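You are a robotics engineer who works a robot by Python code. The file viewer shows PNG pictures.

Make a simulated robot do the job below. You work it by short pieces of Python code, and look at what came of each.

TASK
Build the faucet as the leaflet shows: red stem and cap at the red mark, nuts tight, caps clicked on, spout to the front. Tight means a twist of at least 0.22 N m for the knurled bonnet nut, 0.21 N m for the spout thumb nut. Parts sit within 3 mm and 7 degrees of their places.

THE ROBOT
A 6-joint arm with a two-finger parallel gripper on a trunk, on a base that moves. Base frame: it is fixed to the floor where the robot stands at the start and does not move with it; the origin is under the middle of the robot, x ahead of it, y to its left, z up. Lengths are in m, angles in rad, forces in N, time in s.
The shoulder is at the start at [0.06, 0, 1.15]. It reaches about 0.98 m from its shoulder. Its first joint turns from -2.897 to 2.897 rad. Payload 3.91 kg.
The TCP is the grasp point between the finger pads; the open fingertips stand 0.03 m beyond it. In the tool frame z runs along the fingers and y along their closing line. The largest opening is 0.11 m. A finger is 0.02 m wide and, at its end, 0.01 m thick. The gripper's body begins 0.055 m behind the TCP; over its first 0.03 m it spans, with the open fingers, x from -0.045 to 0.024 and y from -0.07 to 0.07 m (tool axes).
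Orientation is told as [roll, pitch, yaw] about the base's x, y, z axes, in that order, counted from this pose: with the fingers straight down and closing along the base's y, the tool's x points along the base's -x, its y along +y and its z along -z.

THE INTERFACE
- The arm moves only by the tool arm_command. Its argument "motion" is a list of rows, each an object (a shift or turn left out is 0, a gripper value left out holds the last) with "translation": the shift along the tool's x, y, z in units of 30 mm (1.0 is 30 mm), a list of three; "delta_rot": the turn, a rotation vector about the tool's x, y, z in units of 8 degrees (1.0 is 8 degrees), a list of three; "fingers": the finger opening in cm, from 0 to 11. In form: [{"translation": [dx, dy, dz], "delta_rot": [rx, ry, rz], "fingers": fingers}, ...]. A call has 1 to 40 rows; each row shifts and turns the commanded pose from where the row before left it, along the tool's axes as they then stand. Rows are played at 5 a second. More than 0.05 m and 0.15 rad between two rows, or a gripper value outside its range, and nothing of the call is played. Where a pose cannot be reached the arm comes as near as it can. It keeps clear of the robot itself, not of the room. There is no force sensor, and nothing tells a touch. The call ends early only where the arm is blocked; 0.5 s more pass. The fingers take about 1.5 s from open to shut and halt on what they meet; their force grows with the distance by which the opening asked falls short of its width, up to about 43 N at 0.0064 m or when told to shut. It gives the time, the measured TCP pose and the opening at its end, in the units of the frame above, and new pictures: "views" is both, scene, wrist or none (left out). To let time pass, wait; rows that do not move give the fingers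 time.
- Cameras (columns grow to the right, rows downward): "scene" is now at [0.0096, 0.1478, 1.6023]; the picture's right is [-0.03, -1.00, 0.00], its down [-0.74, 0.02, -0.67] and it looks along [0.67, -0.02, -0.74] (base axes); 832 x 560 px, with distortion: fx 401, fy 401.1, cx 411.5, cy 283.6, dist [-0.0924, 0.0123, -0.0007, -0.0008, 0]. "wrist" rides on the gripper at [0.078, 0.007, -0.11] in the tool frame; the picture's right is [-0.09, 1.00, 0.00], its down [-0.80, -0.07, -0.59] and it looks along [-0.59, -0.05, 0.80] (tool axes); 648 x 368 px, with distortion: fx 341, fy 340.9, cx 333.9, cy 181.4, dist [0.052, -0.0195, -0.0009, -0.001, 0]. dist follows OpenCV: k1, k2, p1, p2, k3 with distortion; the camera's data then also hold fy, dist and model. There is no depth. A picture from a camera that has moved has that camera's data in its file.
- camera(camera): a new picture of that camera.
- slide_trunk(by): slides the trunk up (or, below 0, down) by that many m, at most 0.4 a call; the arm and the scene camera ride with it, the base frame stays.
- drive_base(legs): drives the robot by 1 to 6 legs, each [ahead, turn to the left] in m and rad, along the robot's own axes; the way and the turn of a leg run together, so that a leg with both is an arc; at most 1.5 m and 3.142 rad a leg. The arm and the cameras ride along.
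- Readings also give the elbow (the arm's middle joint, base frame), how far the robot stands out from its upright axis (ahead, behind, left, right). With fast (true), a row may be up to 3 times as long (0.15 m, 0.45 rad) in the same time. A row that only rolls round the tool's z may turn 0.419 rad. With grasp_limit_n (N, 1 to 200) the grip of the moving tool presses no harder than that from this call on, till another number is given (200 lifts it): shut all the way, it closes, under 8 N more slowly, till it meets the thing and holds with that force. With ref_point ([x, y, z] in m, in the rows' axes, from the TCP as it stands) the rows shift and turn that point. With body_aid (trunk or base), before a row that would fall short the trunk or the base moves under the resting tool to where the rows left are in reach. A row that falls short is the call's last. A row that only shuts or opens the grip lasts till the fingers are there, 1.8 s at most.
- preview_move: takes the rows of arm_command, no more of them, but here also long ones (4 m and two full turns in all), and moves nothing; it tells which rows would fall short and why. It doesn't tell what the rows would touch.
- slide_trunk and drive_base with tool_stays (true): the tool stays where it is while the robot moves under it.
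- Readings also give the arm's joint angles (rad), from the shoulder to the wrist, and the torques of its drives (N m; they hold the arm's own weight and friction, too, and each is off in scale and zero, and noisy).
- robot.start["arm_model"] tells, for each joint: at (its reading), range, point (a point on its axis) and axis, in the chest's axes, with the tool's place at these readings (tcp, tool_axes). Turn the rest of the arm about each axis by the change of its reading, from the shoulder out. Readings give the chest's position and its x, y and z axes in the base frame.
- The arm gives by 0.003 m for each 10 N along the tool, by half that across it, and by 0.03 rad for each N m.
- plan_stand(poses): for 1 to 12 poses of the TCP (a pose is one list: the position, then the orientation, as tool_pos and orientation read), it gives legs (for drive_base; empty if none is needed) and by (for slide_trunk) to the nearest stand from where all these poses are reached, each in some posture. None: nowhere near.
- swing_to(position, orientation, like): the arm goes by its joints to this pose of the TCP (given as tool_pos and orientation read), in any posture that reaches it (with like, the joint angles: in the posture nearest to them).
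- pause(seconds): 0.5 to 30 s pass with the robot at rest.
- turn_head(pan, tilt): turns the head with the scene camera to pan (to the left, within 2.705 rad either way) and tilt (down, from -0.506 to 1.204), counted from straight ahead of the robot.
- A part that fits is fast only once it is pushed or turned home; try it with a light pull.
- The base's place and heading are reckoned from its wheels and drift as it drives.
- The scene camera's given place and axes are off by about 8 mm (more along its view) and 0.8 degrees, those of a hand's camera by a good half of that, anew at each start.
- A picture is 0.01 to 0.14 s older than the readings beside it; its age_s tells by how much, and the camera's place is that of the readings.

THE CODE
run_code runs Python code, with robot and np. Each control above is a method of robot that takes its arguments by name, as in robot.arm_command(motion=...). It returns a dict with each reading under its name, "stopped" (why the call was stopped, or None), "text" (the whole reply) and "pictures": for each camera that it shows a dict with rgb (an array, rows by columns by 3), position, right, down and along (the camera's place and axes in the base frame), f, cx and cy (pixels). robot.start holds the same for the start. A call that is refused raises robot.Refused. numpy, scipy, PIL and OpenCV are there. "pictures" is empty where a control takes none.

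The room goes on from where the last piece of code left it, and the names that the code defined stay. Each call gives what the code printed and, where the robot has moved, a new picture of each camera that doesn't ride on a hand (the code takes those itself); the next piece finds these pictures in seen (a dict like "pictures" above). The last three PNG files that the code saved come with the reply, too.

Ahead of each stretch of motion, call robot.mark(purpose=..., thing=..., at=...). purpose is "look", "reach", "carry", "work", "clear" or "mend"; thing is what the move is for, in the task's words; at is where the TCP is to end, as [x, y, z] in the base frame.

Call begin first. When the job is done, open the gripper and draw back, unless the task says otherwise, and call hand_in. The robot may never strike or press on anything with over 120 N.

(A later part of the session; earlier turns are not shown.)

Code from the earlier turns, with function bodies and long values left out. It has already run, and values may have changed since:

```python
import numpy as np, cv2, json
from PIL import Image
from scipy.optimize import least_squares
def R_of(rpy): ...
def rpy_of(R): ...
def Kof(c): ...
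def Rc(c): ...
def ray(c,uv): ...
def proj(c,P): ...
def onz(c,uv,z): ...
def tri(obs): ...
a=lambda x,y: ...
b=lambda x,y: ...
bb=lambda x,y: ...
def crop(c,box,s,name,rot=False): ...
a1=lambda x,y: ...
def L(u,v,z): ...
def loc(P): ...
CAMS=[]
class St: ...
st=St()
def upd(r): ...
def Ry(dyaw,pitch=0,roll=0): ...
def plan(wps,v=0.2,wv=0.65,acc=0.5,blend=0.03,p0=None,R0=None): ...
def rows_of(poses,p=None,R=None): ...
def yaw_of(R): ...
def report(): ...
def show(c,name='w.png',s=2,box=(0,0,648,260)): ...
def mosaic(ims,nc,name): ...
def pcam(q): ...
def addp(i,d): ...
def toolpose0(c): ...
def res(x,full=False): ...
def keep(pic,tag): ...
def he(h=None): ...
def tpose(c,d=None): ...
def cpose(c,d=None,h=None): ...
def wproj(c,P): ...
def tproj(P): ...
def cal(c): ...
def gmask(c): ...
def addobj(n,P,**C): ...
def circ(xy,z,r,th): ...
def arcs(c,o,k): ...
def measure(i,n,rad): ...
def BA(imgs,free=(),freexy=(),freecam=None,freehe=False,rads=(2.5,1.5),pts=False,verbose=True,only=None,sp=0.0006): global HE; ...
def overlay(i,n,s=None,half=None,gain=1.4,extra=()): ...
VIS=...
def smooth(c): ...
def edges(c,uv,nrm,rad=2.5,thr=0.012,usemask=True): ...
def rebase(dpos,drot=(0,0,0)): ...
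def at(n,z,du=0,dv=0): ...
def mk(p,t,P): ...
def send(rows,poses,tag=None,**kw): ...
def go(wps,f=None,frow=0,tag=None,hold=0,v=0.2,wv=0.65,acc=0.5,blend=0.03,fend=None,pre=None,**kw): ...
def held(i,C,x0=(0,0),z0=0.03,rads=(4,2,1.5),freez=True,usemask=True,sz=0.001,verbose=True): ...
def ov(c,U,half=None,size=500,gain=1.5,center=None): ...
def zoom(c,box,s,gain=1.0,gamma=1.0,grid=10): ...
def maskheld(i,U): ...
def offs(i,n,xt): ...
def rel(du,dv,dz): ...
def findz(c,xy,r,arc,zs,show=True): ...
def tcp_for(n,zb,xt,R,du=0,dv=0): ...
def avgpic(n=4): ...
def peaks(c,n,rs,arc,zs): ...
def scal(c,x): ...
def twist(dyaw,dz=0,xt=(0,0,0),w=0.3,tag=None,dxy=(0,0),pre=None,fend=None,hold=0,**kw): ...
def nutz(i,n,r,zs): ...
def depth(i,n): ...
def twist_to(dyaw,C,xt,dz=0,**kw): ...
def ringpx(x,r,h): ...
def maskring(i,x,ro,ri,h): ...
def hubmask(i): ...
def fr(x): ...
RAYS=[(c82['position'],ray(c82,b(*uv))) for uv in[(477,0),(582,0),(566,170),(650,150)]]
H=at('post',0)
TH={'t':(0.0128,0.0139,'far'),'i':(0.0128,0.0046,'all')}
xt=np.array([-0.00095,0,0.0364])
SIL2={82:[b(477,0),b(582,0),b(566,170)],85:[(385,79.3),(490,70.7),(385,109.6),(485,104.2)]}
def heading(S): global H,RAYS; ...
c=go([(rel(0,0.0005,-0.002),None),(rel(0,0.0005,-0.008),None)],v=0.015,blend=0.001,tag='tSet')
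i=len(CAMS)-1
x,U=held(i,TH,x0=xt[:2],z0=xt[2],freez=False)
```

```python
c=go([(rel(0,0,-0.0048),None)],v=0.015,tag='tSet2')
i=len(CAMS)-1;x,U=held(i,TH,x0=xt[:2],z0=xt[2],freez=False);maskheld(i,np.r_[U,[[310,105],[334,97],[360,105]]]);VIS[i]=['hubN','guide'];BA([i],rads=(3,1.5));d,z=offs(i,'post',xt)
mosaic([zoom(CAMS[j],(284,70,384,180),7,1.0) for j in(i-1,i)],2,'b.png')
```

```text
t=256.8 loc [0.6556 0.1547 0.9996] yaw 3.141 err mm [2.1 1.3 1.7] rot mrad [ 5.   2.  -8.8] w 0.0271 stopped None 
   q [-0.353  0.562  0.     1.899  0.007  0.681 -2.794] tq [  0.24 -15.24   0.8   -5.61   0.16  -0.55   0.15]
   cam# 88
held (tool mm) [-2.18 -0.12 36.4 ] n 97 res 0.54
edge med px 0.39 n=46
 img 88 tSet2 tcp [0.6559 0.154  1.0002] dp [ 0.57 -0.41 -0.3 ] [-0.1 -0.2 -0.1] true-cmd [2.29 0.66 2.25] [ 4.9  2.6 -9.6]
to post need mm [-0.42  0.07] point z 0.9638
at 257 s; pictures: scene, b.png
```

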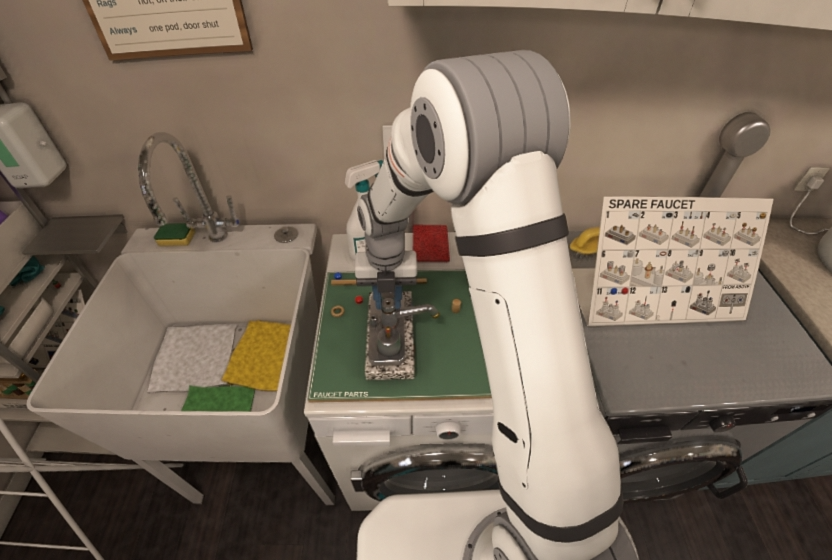

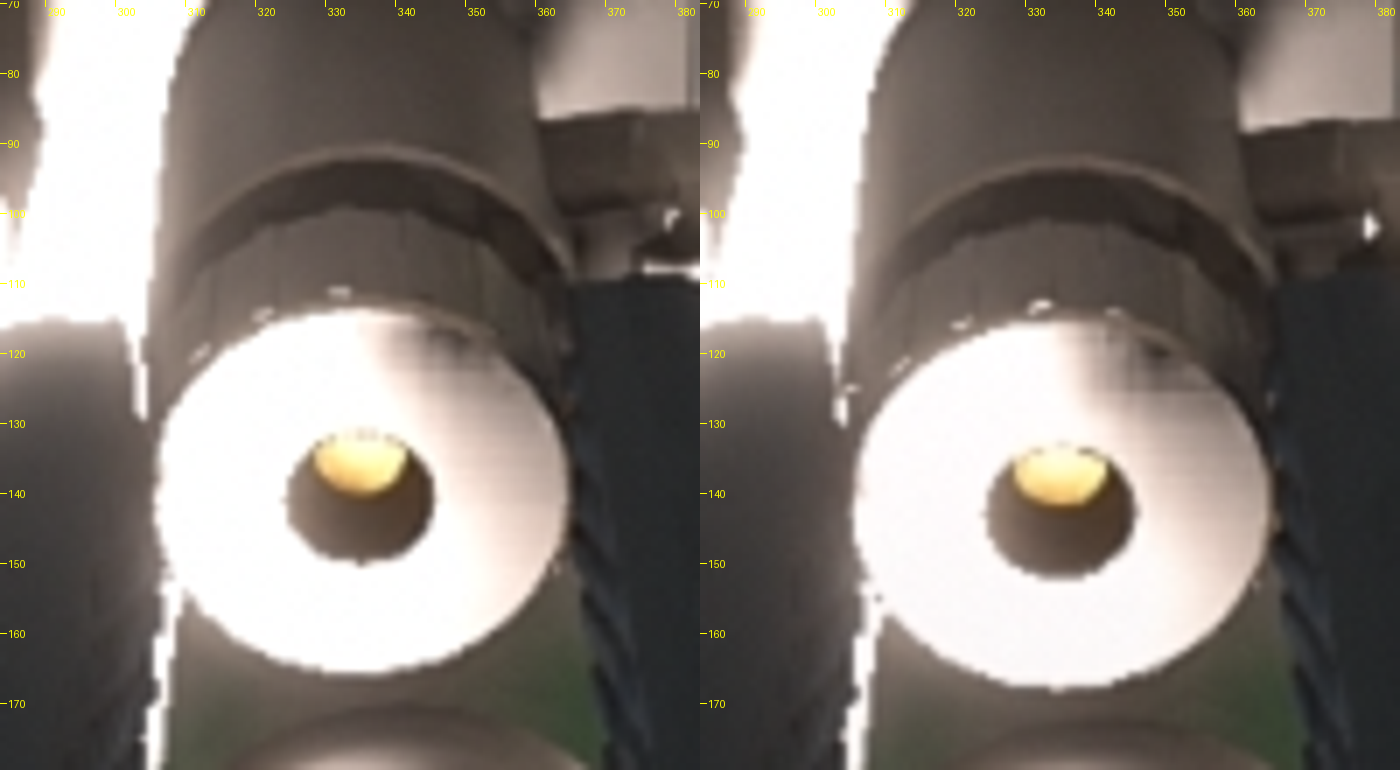

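```python
import inspect
report()
c=keep(robot.camera(camera='wrist')['pictures']['wrist'],'thumb_before')
show(CAMS[-1])
print(len(CAMS), xt, st.cp, loc(st.cp))
```

```text
t=256.8 loc [0.6556 0.1547 0.9996] yaw 3.141 err mm [2.1 1.3 1.7] rot mrad [ 5.   2.  -8.8] w 0.0271 stopped None 
   q [-0.353  0.562  0.     1.899  0.007  0.681 -2.794] tq [  0.24 -15.24   0.8   -5.61   0.16  -0.55   0.15]
90 [-0.0009  0.      0.0364] [0.5996 0.302  0.9979] [0.6536 0.1534 0.9979]
at 257 s; pictures: w.png
```

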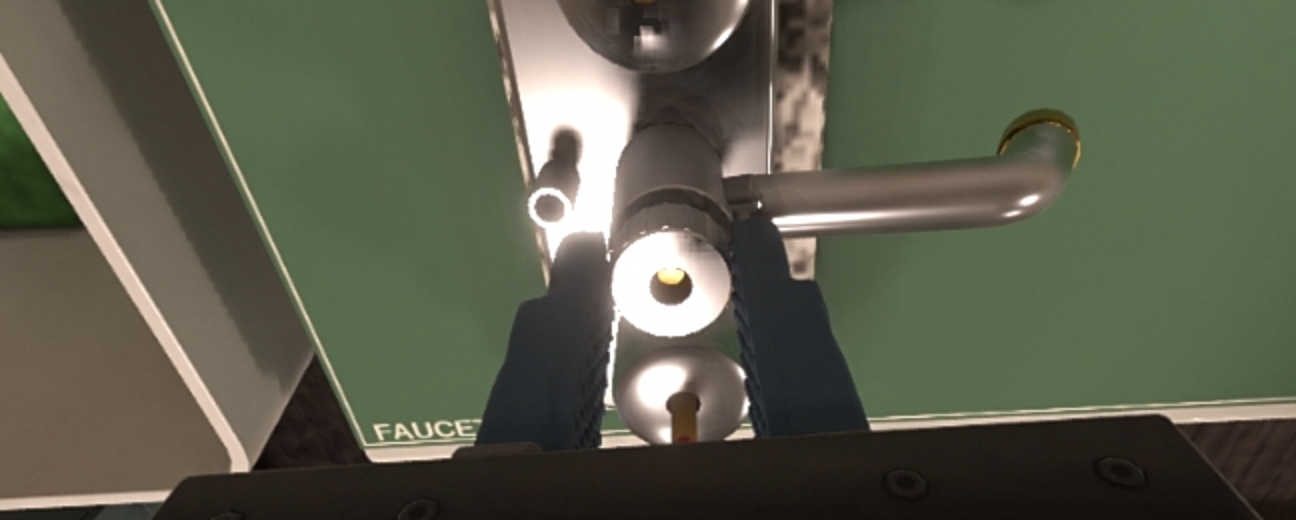

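```python
print(TH)
xT=np.array([-0.001,0,0])
cT=st.cp+st.cR@xT
mk('work','thumb nut',cT+np.array([0,0,-0.001]))
c=twist_to(-5.6,cT,xT,dz=-0.0008,w=0.35,tag='thumb_t1')
report(); show(c)
```

```text
{'t': (0.0128, 0.0139, 'far'), 'i': (0.0128, 0.0046, 'all')}
t=260.7 loc [0.6529 0.1545 0.998 ] yaw -2.456 err mm [-0.4  0.5  0.9] rot mrad [ 3.   1.1 -6. ] w 0.0273 stopped None 
   q [-0.356  0.564  0.     1.901  0.002  0.677  2.81 ] tq [  0.54 -19.64   0.67  -7.01   0.38  -0.65   0.08]
   cam# 90
t=260.7 loc [0.6529 0.1545 0.998 ] yaw -2.456 err mm [-0.4  0.5  0.9] rot mrad [ 3.   1.1 -6. ] w 0.0273 stopped None 
   q [-0.356  0.564  0.     1.901  0.002  0.677  2.81 ] tq [  0.54 -19.64   0.67  -7.01   0.38  -0.65   0.08]
at 261 s; pictures: scene, w.png
```

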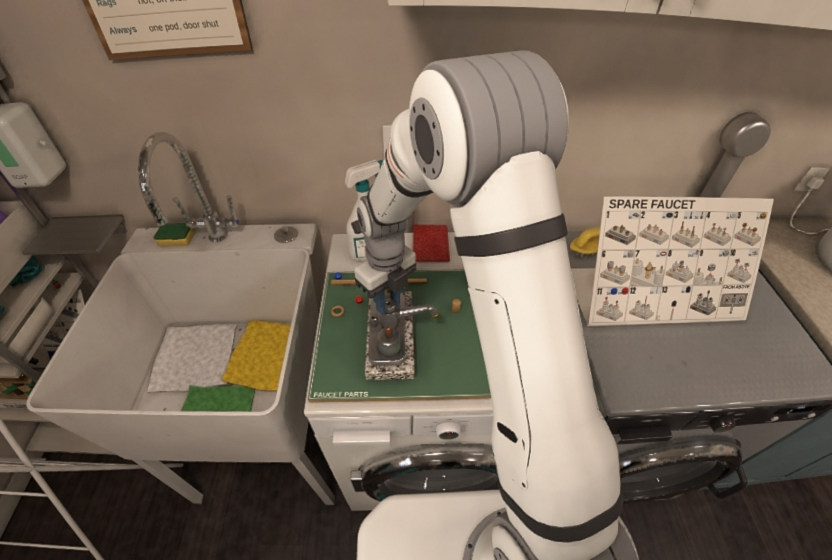

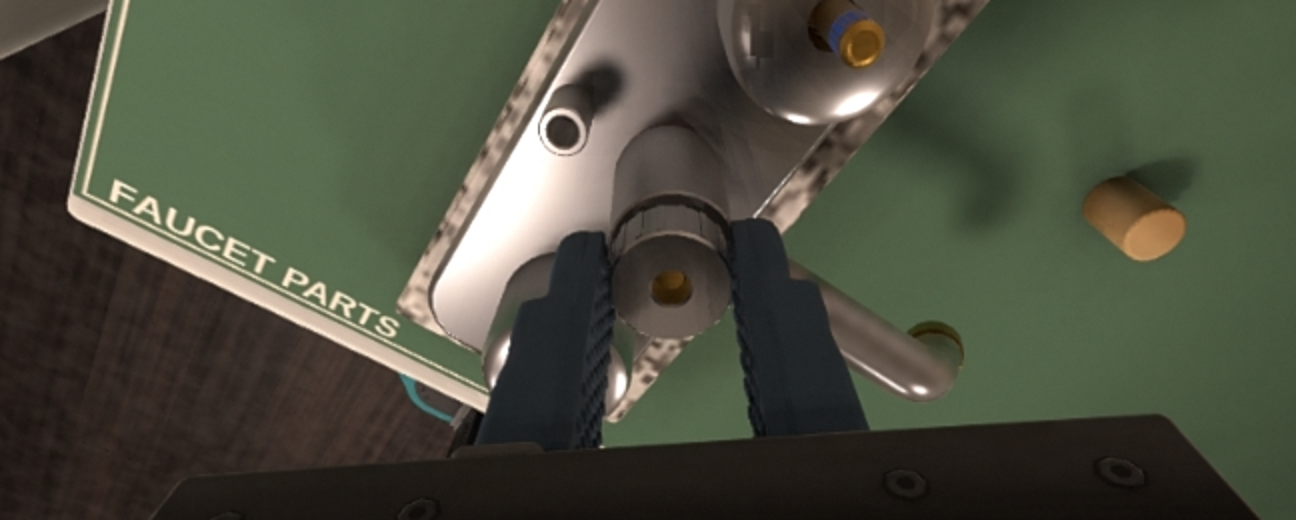

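```python
mk('work','thumb nut',cT+np.array([0,0,-0.004]))
twist_to(5.6,cT,xT,dz=-0.0012,w=0.4,pre=3.6,fend=0)
c=twist_to(-5.6,cT,xT,dz=-0.0012,w=0.35,tag='thumb_t2')
show(c)
```

```text
t=266.0 loc [0.6542 0.1537 0.9954] yaw -3.140 err mm [ 0.6  0.3 -0.5] rot mrad [-2.   6.  -6.8] w 0.0268 stopped None 
   q [-0.356  0.571  0.     1.901  0.     0.675 -2.789] tq [  0.13 -19.62   0.66  -7.29   0.18  -0.44   0.13]
t=269.9 loc [0.6558 0.154  0.9941] yaw -2.457 err mm [ 2.4  0.  -0.6] rot mrad [-0.4  3.6 -7. ] w 0.0262 stopped None 
   q [-0.356  0.572  0.     1.899  0.003  0.67   2.808] tq [  0.42 -19.01   0.7   -7.35   0.21  -0.32   0.22]
   cam# 91
at 270 s; pictures: scene, w.png
```

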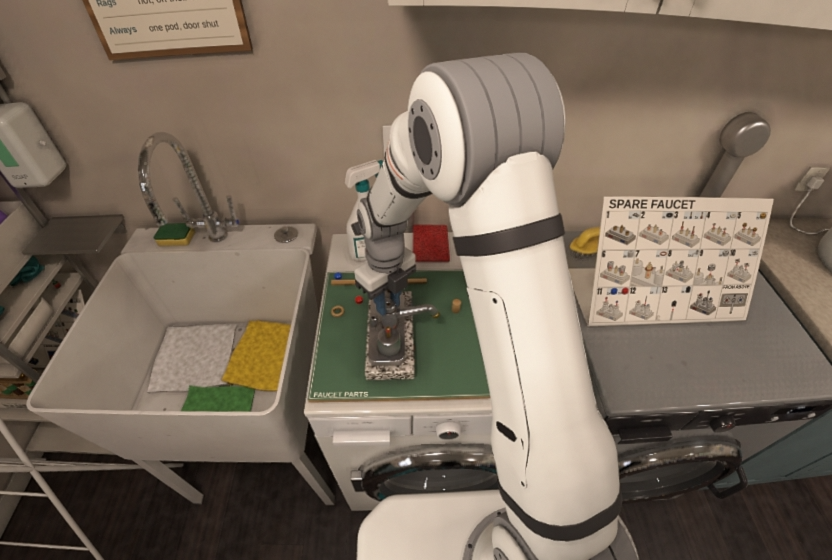

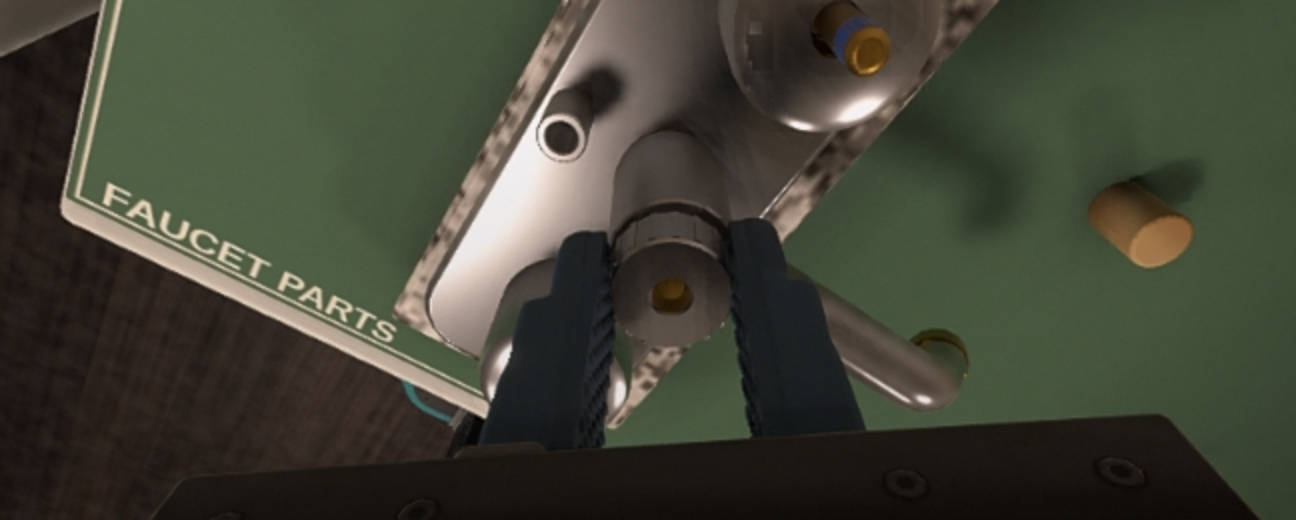

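```python
for i in (89,90,91):
    x,U=held(i,TH,x0=(-0.001,0),z0=0.034,usemask=False,sz=0.003)
    p,R=tpose(CAMS[i]); print(i,np.round(loc(p+R@x),4))
ims=[]
for i in (89,90,91):
    a=CAMS[i]['rgb'][50:180,290:380]
    ims.append(cv2.resize(np.clip(a.astype(float)*1.5,0,255).astype(np.uint8),None,fx=5,fy=5,interpolation=cv2.INTER_CUBIC))
Image.fromarray(np.hstack(ims)).save('z.png')
```

```text
held (tool mm) [-1.03  0.01 34.52] n 105 res 0.42
89 [0.6542 0.1546 0.966 ]
held (tool mm) [-2.86  0.1  35.9 ] n 108 res 0.42
90 [0.6519 0.1526 0.9617]
held (tool mm) [-2.09 -0.23 33.74] n 45 res 0.48
91 [0.6538 0.1532 0.9601]
at 270 s; pictures: z.png
```

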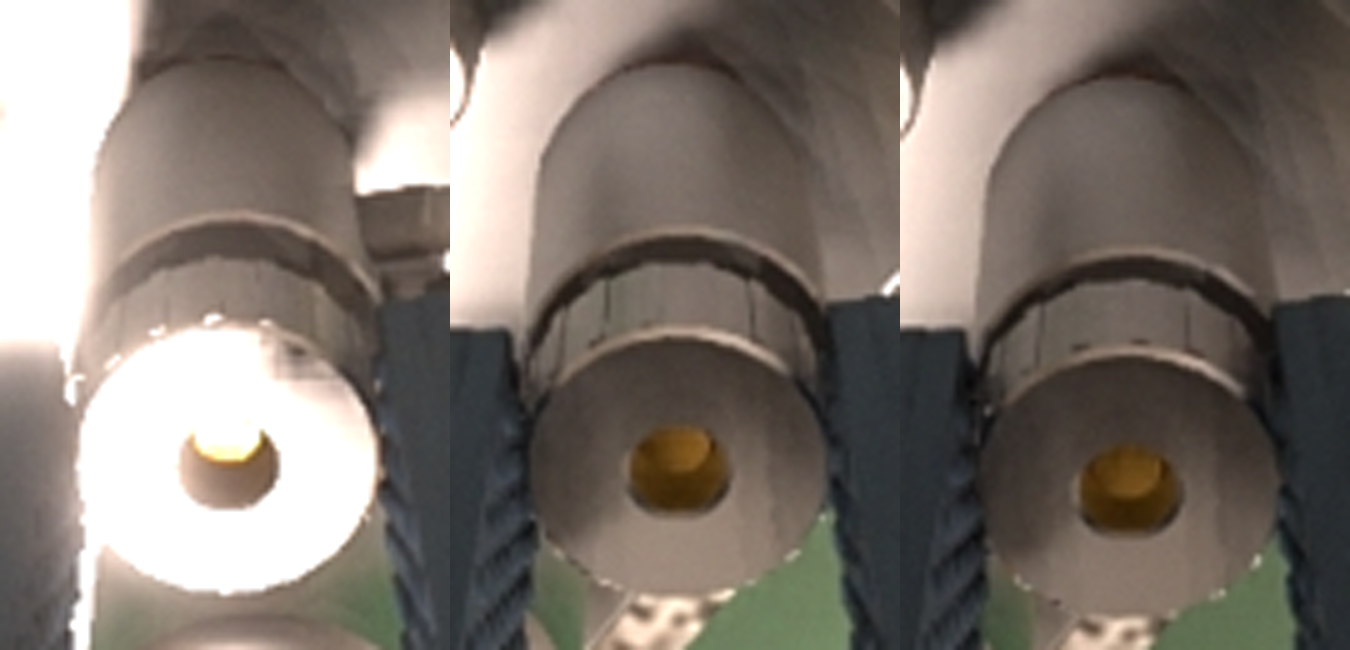

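```python
mk('work','thumb nut',cT+np.array([0,0,-0.005]))
twist_to(5.6,cT,xT,dz=0.0,w=0.4,pre=3.6,fend=0)
c0=keep(robot.camera(camera='wrist')['pictures']['wrist'],'thumb_t3a'); i0=len(CAMS)-1
c=twist_to(-5.6,cT,xT,dz=-0.001,w=0.35,tag='thumb_t3')
ims=[]
for i in (91,i0,len(CAMS)-1):
    a=CAMS[i]['rgb'][50:180,290:380]
    ims.append(cv2.resize(np.clip(a.astype(float)*1.5,0,255).astype(np.uint8),None,fx=5,fy=5,interpolation=cv2.INTER_CUBIC))
Image.fromarray(np.hstack(ims)).save('z.png'); show(c)
```

```text
t=275.8 loc [0.6548 0.1546 0.9925] yaw -3.135 err mm [ 1.2  1.2 -2.2] rot mrad [-0.   2.  -1.8] w 0.0262 stopped None 
   q [-0.356  0.572  0.     1.904  0.     0.665 -2.794] tq [  0.2  -22.52   0.84  -8.88   0.18  -0.61   0.2 ]
t=279.6 loc [0.6532 0.1537 0.992 ] yaw -2.455 err mm [-0.2 -0.3 -1.7] rot mrad [-1.   4.4 -5. ] w 0.0262 stopped None 
   q [-0.356  0.576  0.     1.902  0.002  0.667  2.806] tq [  0.5  -22.73   0.75  -9.34   0.22  -0.68   0.21]
   cam# 93
at 280 s; pictures: scene, z.png, w.png
```

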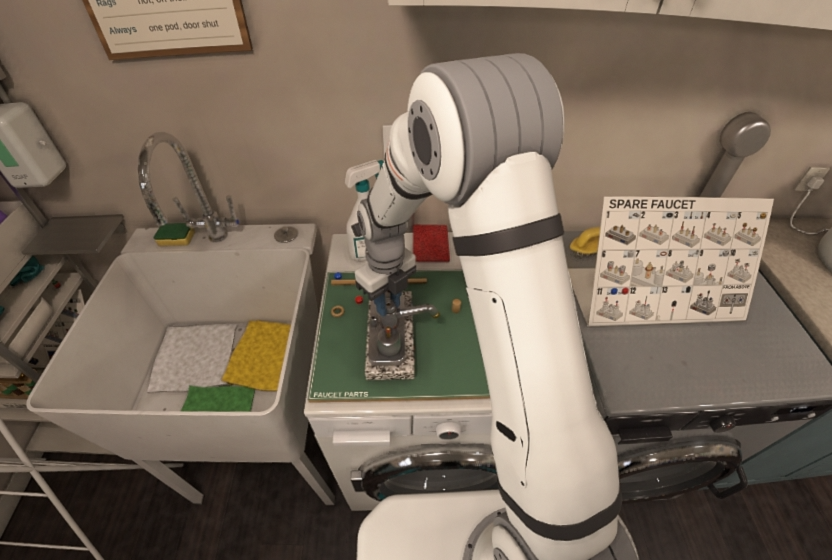

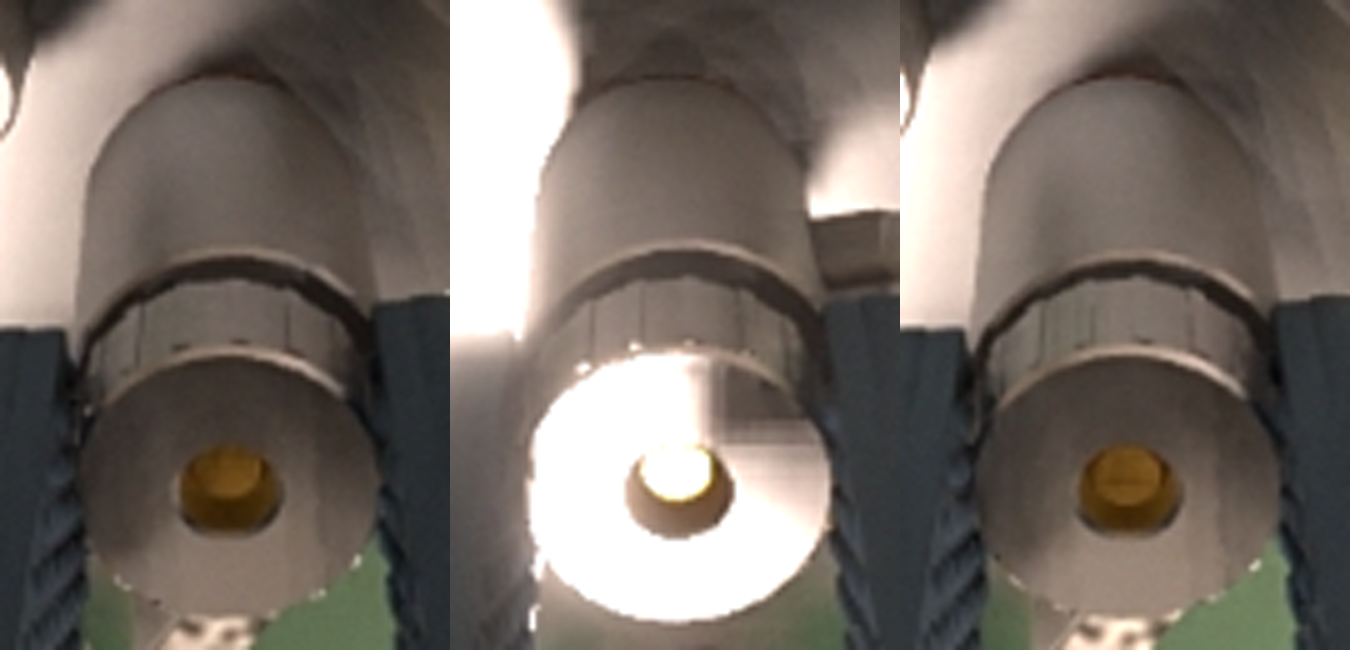

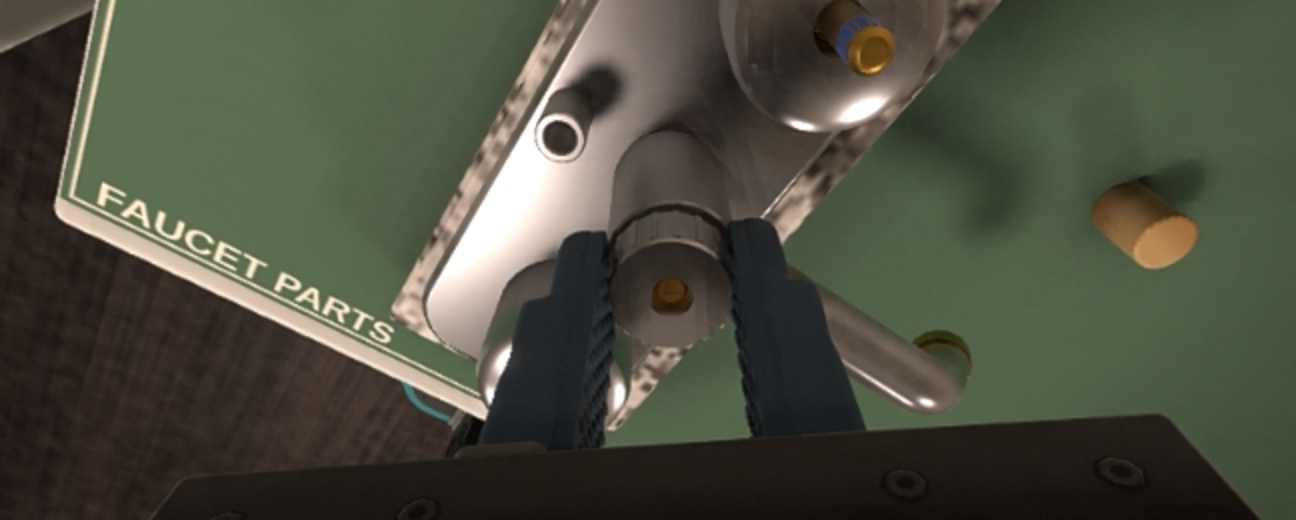

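```python
mk('work','thumb nut',cT+np.array([0,0,-0.005]))
twist_to(5.6,cT,xT,dz=0.0005,w=0.4,pre=3.6,fend=0)
c0=keep(robot.camera(camera='wrist')['pictures']['wrist'],'thumb_t4a'); i0=len(CAMS)-1
c=twist_to(-1.6,cT,xT,dz=-0.0003,w=0.3,tag='thumb_t4')
def nutz(idx):
    ims=[]
    for i in idx:
        a=CAMS[i]['rgb'][50:180,290:380]
        ims.append(cv2.resize(np.clip(a.astype(float)*1.5,0,255).astype(np.uint8),None,fx=5,fy=5,interpolation=cv2.INTER_CUBIC))
    Image.fromarray(np.hstack(ims)).save('z.png')
nutz((93,i0,len(CAMS)-1)); show(c)
```

```text
t=284.9 loc [0.6562 0.1528 0.9914] yaw -3.135 err mm [ 2.6 -0.6 -2.8] rot mrad [ 2.  -2.  -1.8] w 0.0267 stopped None 
   q [-0.354  0.574  0.     1.902  0.003  0.663 -2.798] tq [ -0.67 -19.42   0.69  -5.75   0.29   0.06   0.2 ]
t=286.7 loc [0.6531 0.1526 0.9923] yaw 1.547 err mm [ 0.5  0.2 -1.6] rot mrad [-1. -1. -3.] w 0.0265 stopped None 
   q [-0.353  0.571  0.     1.909  0.     0.66  -1.196] tq [  0.06 -21.13   0.67  -8.27   0.11  -0.25   0.13]
   cam# 95
at 287 s; pictures: scene, z.png, w.png
```

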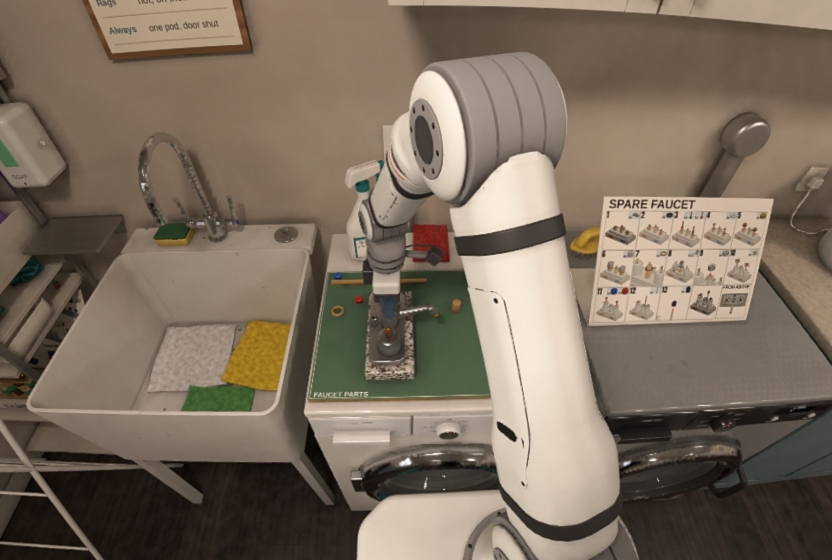

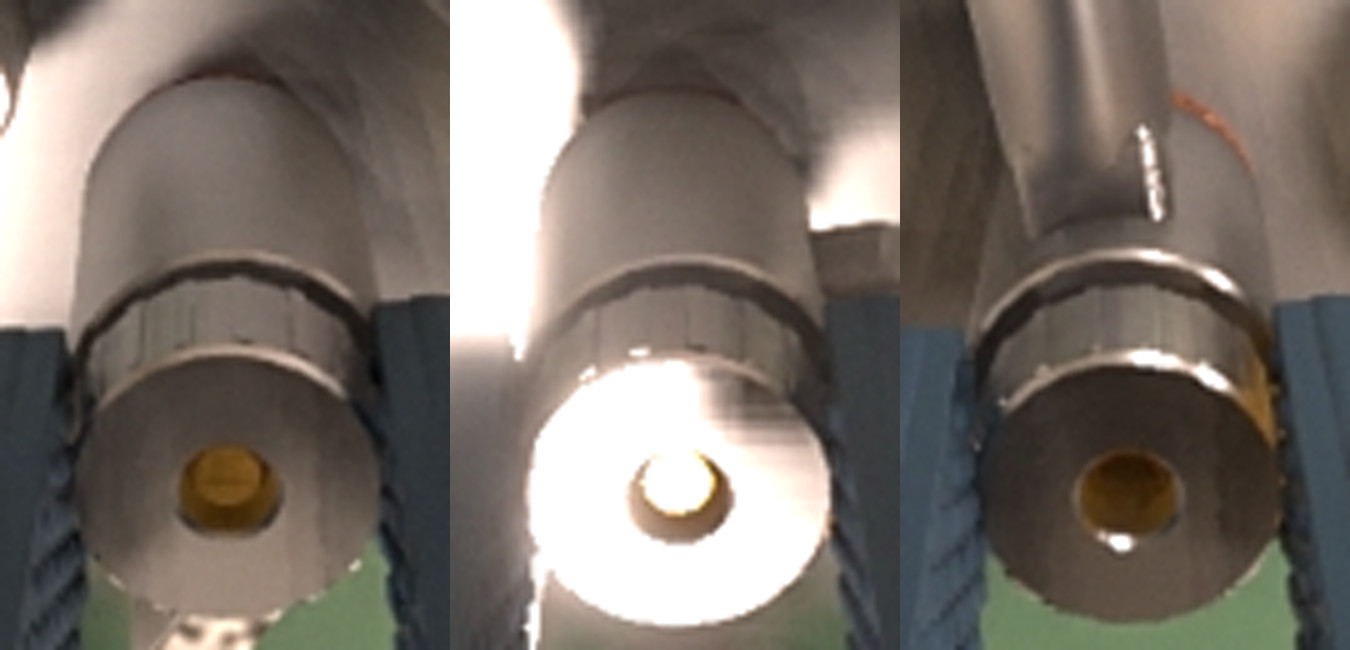

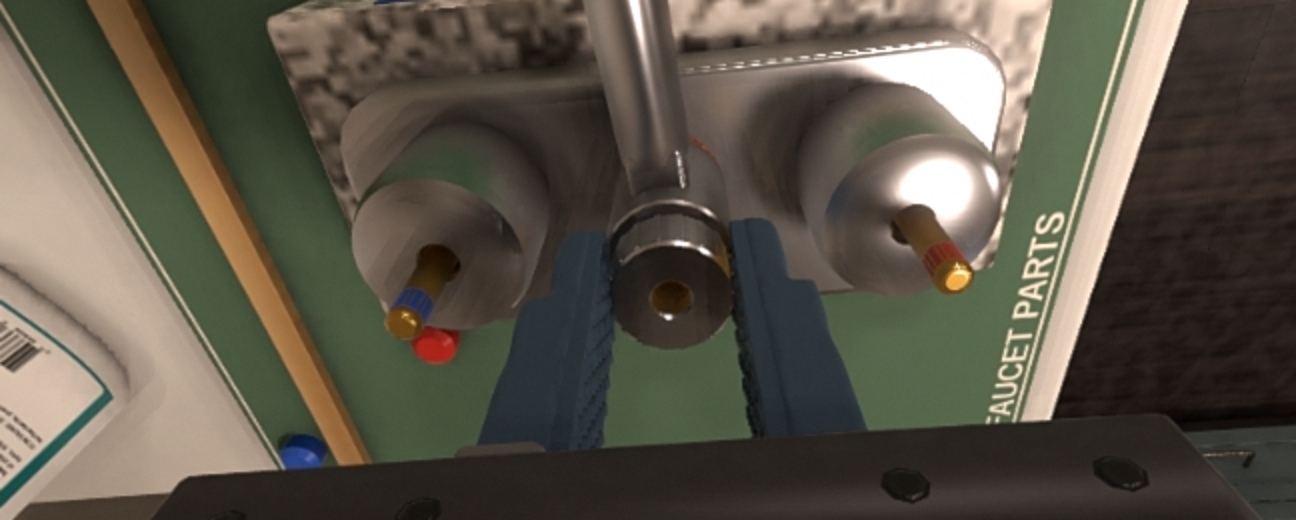

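```python
c=twist_to(-1.6,cT,xT,dz=-0.0001,w=0.3,tag='thumb_t4b')
nutz((94,95,len(CAMS)-1)); show(c)
```

```text
t=288.5 loc [0.6513 0.1541 0.9919] yaw -0.050 err mm [-0.3  0.7 -1.9] rot mrad [ 1.1  2.9 -0. ] w 0.0265 stopped None 
   q [-0.356  0.571  0.     1.909  0.002  0.663  0.403] tq [  2.08 -21.29   0.65  -7.94  -0.1   -0.19   0.19]
   cam# 96
at 288 s; pictures: scene, z.png, w.png
```

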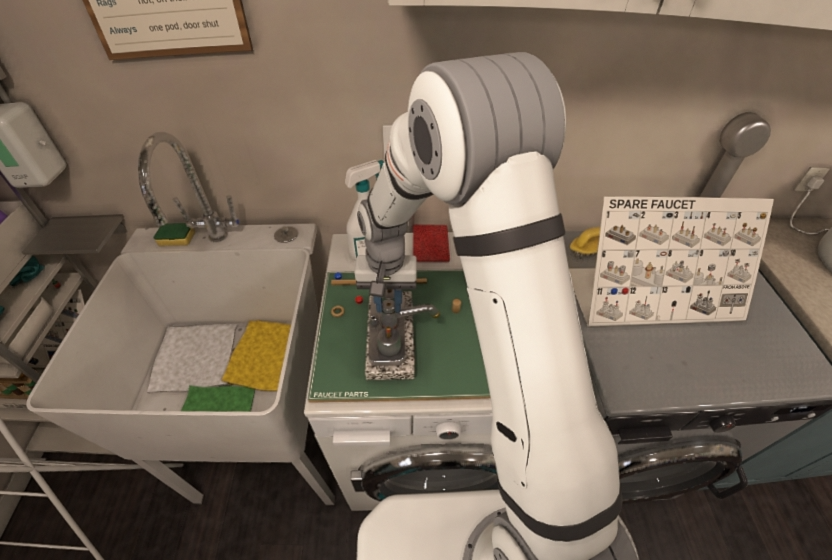

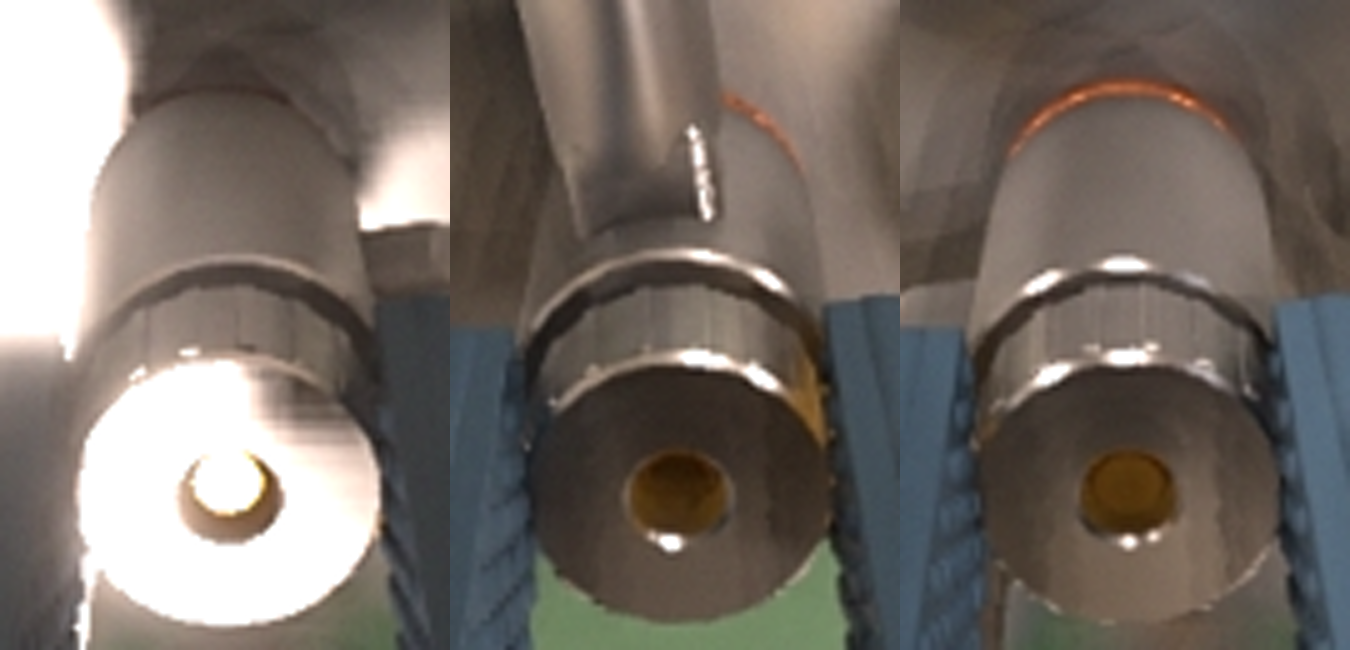

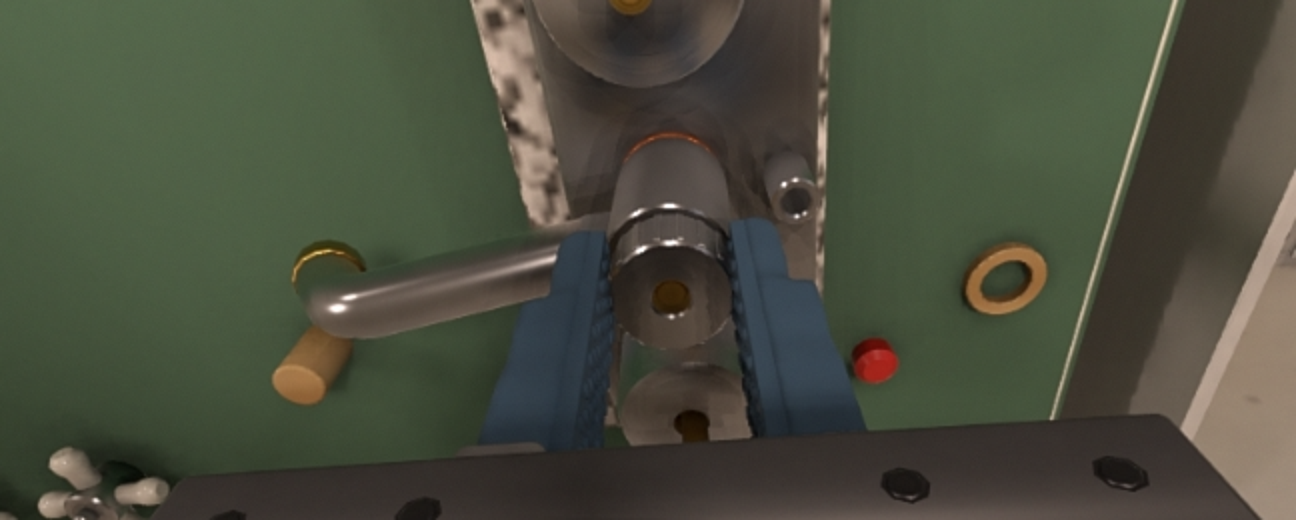

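```python
c=twist_to(-2.0,cT,xT,dz=-0.0001,w=0.3,tag='thumb_t4c')
nutz((95,96,len(CAMS)-1)); show(c)
```

```text
t=290.7 loc [0.6556 0.1552 0.9906] yaw -2.058 err mm [ 2.5  1.  -3.1] rot mrad [ 3.5 -1.9 -8. ] w 0.0260 stopped None 
   q [-0.356  0.574  0.     1.904  0.003  0.66   2.41 ] tq [  2.1  -21.59   0.66  -7.89  -0.05  -0.48   0.23]
   cam# 97
at 291 s; pictures: scene, z.png, w.png
```

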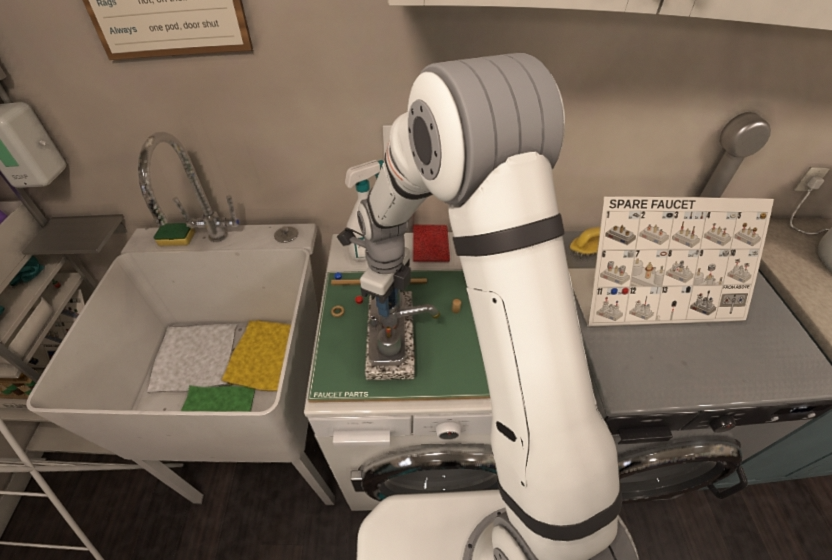

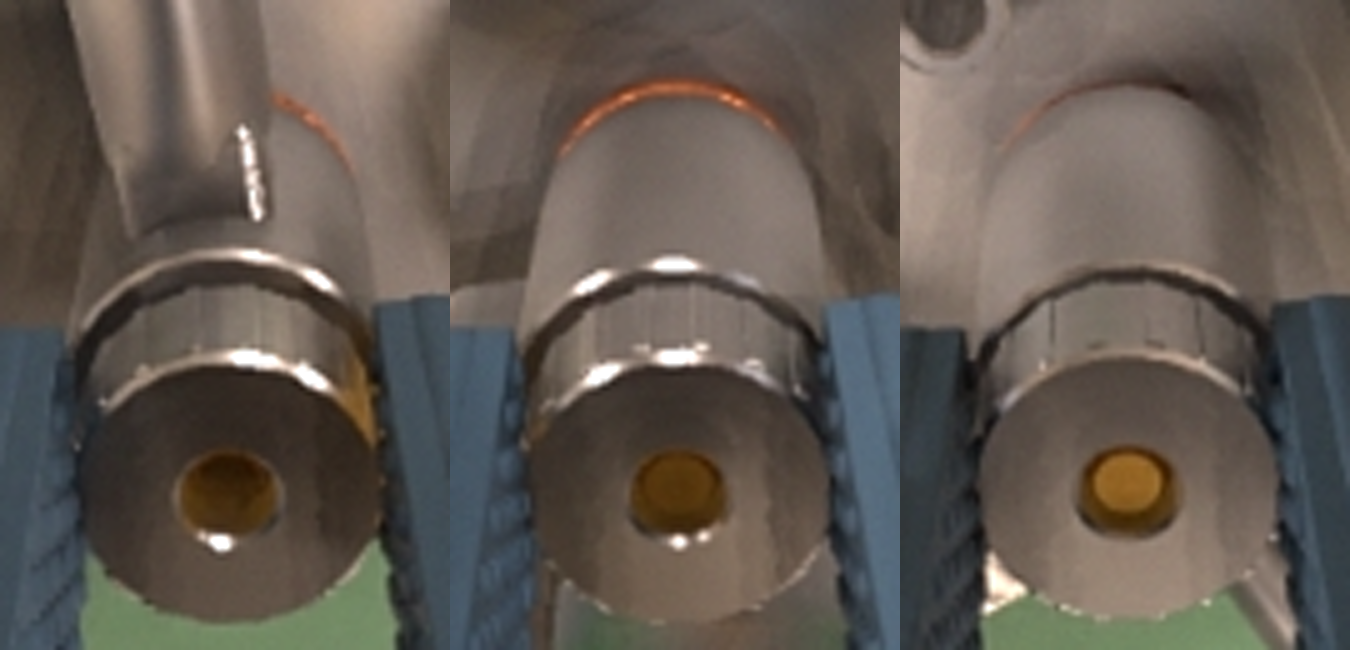

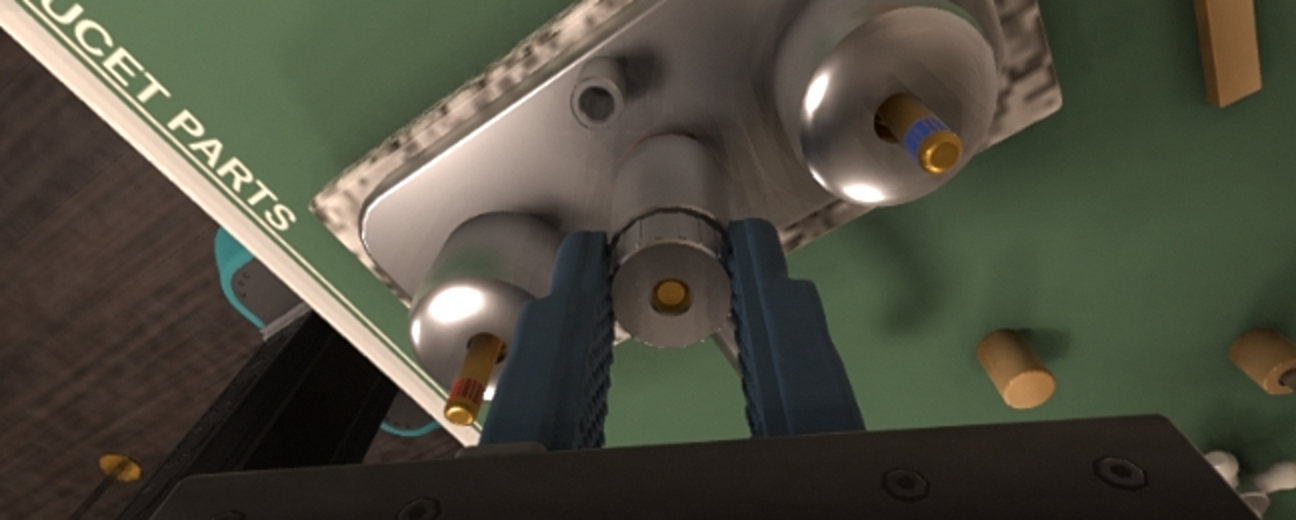

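```python
mk('work','thumb nut',cT+np.array([0,0,-0.005]))
twist_to(5.2,cT,xT,dz=0.0008,w=0.4,pre=3.6,fend=0)
c0=keep(robot.camera(camera='wrist')['pictures']['wrist'],'thumb_t5a'); i0=len(CAMS)-1
c=twist_to(-1.6,cT,xT,dz=-0.0003,w=0.3,tag='thumb_t5')
nutz((97,i0,len(CAMS)-1)); show(c)
```

```text
t=296.4 loc [0.6544 0.1541 0.9943] yaw -3.139 err mm [ 0.8  0.7 -0.2] rot mrad [ 1.  -6.  -5.8] w 0.0270 stopped None 
   q [-0.356  0.569  0.     1.906  0.     0.66  -2.791] tq [ -0.48 -18.03   0.53  -5.68   0.26   0.12   0.16]
t=298.3 loc [0.6539 0.1536 0.9931] yaw 1.546 err mm [ 1.4  1.2 -1.1] rot mrad [-1.  0. -4.] w 0.0263 stopped None 
   q [-0.354  0.571  0.     1.906  0.     0.665 -1.192] tq [  0.23 -19.87   0.67  -7.18   0.06  -0.54   0.19]
   cam# 99
at 298 s; pictures: scene, z.png, w.png
```

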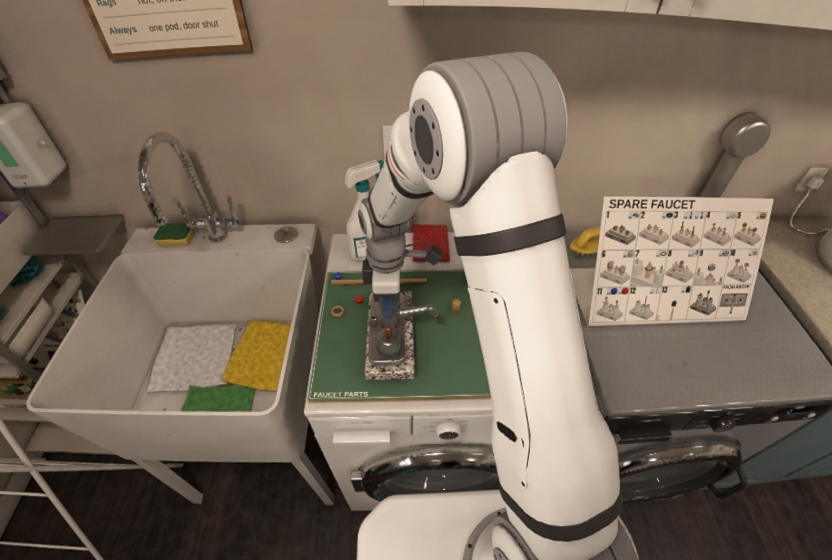

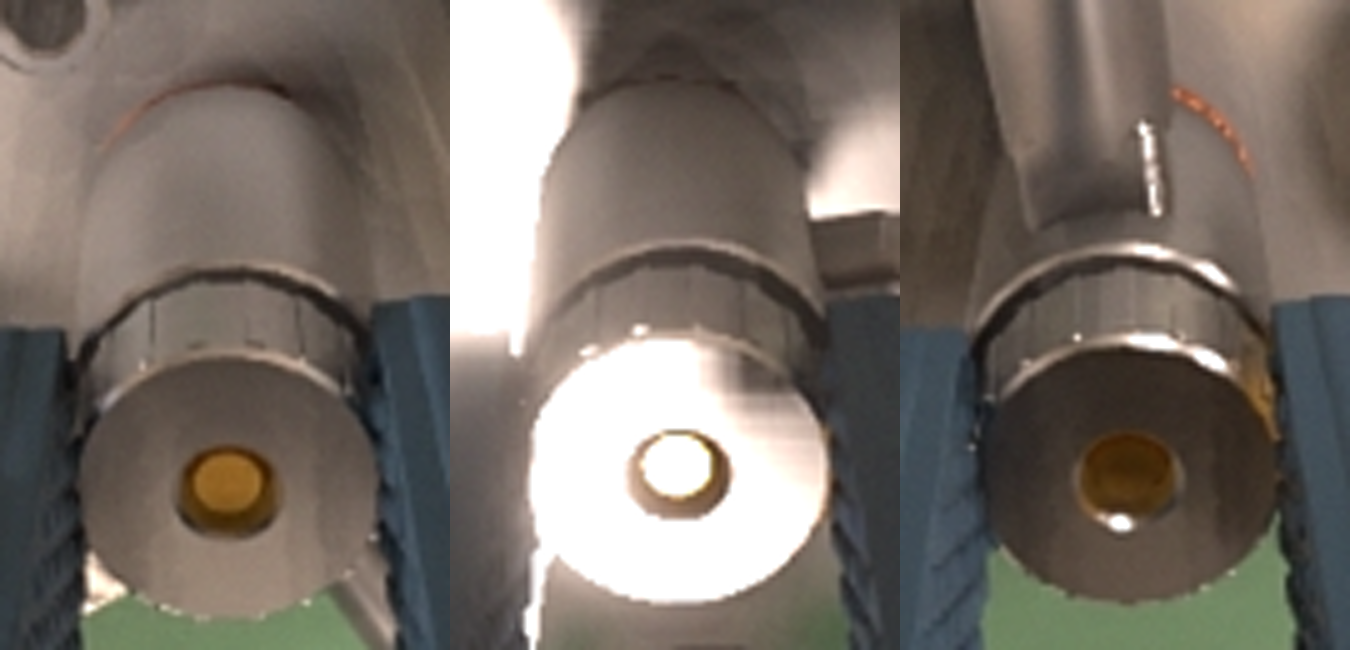

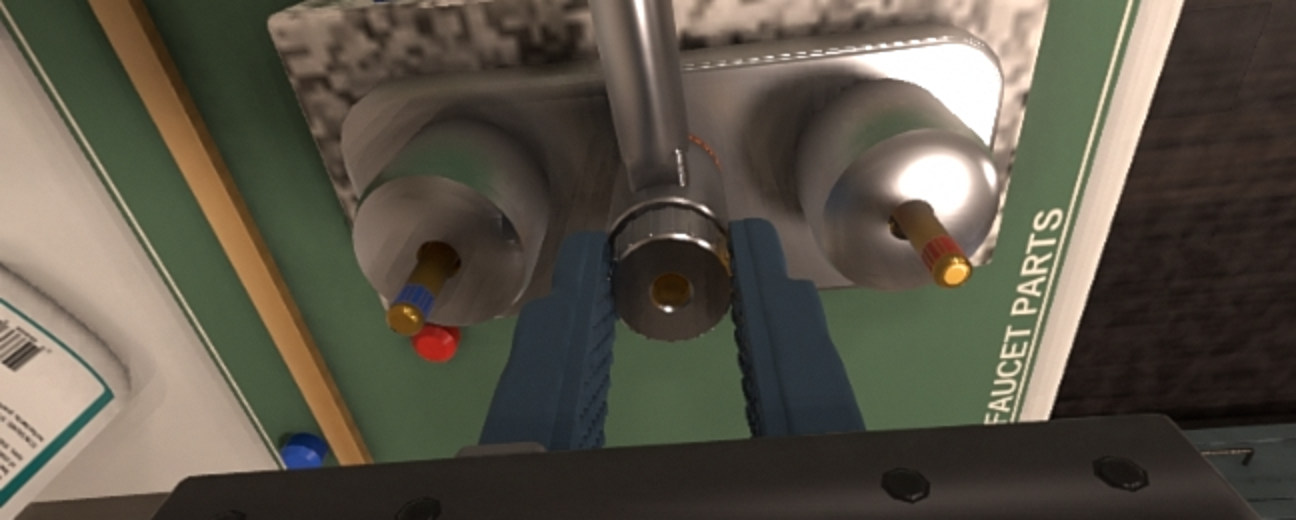

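```python
c=twist_to(-1.6,cT,xT,dz=-0.0002,w=0.25,tag='thumb_t5b')
nutz((96,99,len(CAMS)-1)); show(c)
```

```text
t=300.3 loc [0.6531 0.1545 0.9931] yaw -0.055 err mm [ 1.5  1.  -0.9] rot mrad [ 0.  0. -5.] w 0.0263 stopped None 
   q [-0.356  0.569  0.     1.909  0.     0.663  0.408] tq [  1.68 -19.31   0.71  -6.98  -0.18  -0.26   0.23]
   cam# 100
at 300 s; pictures: scene, z.png, w.png
```

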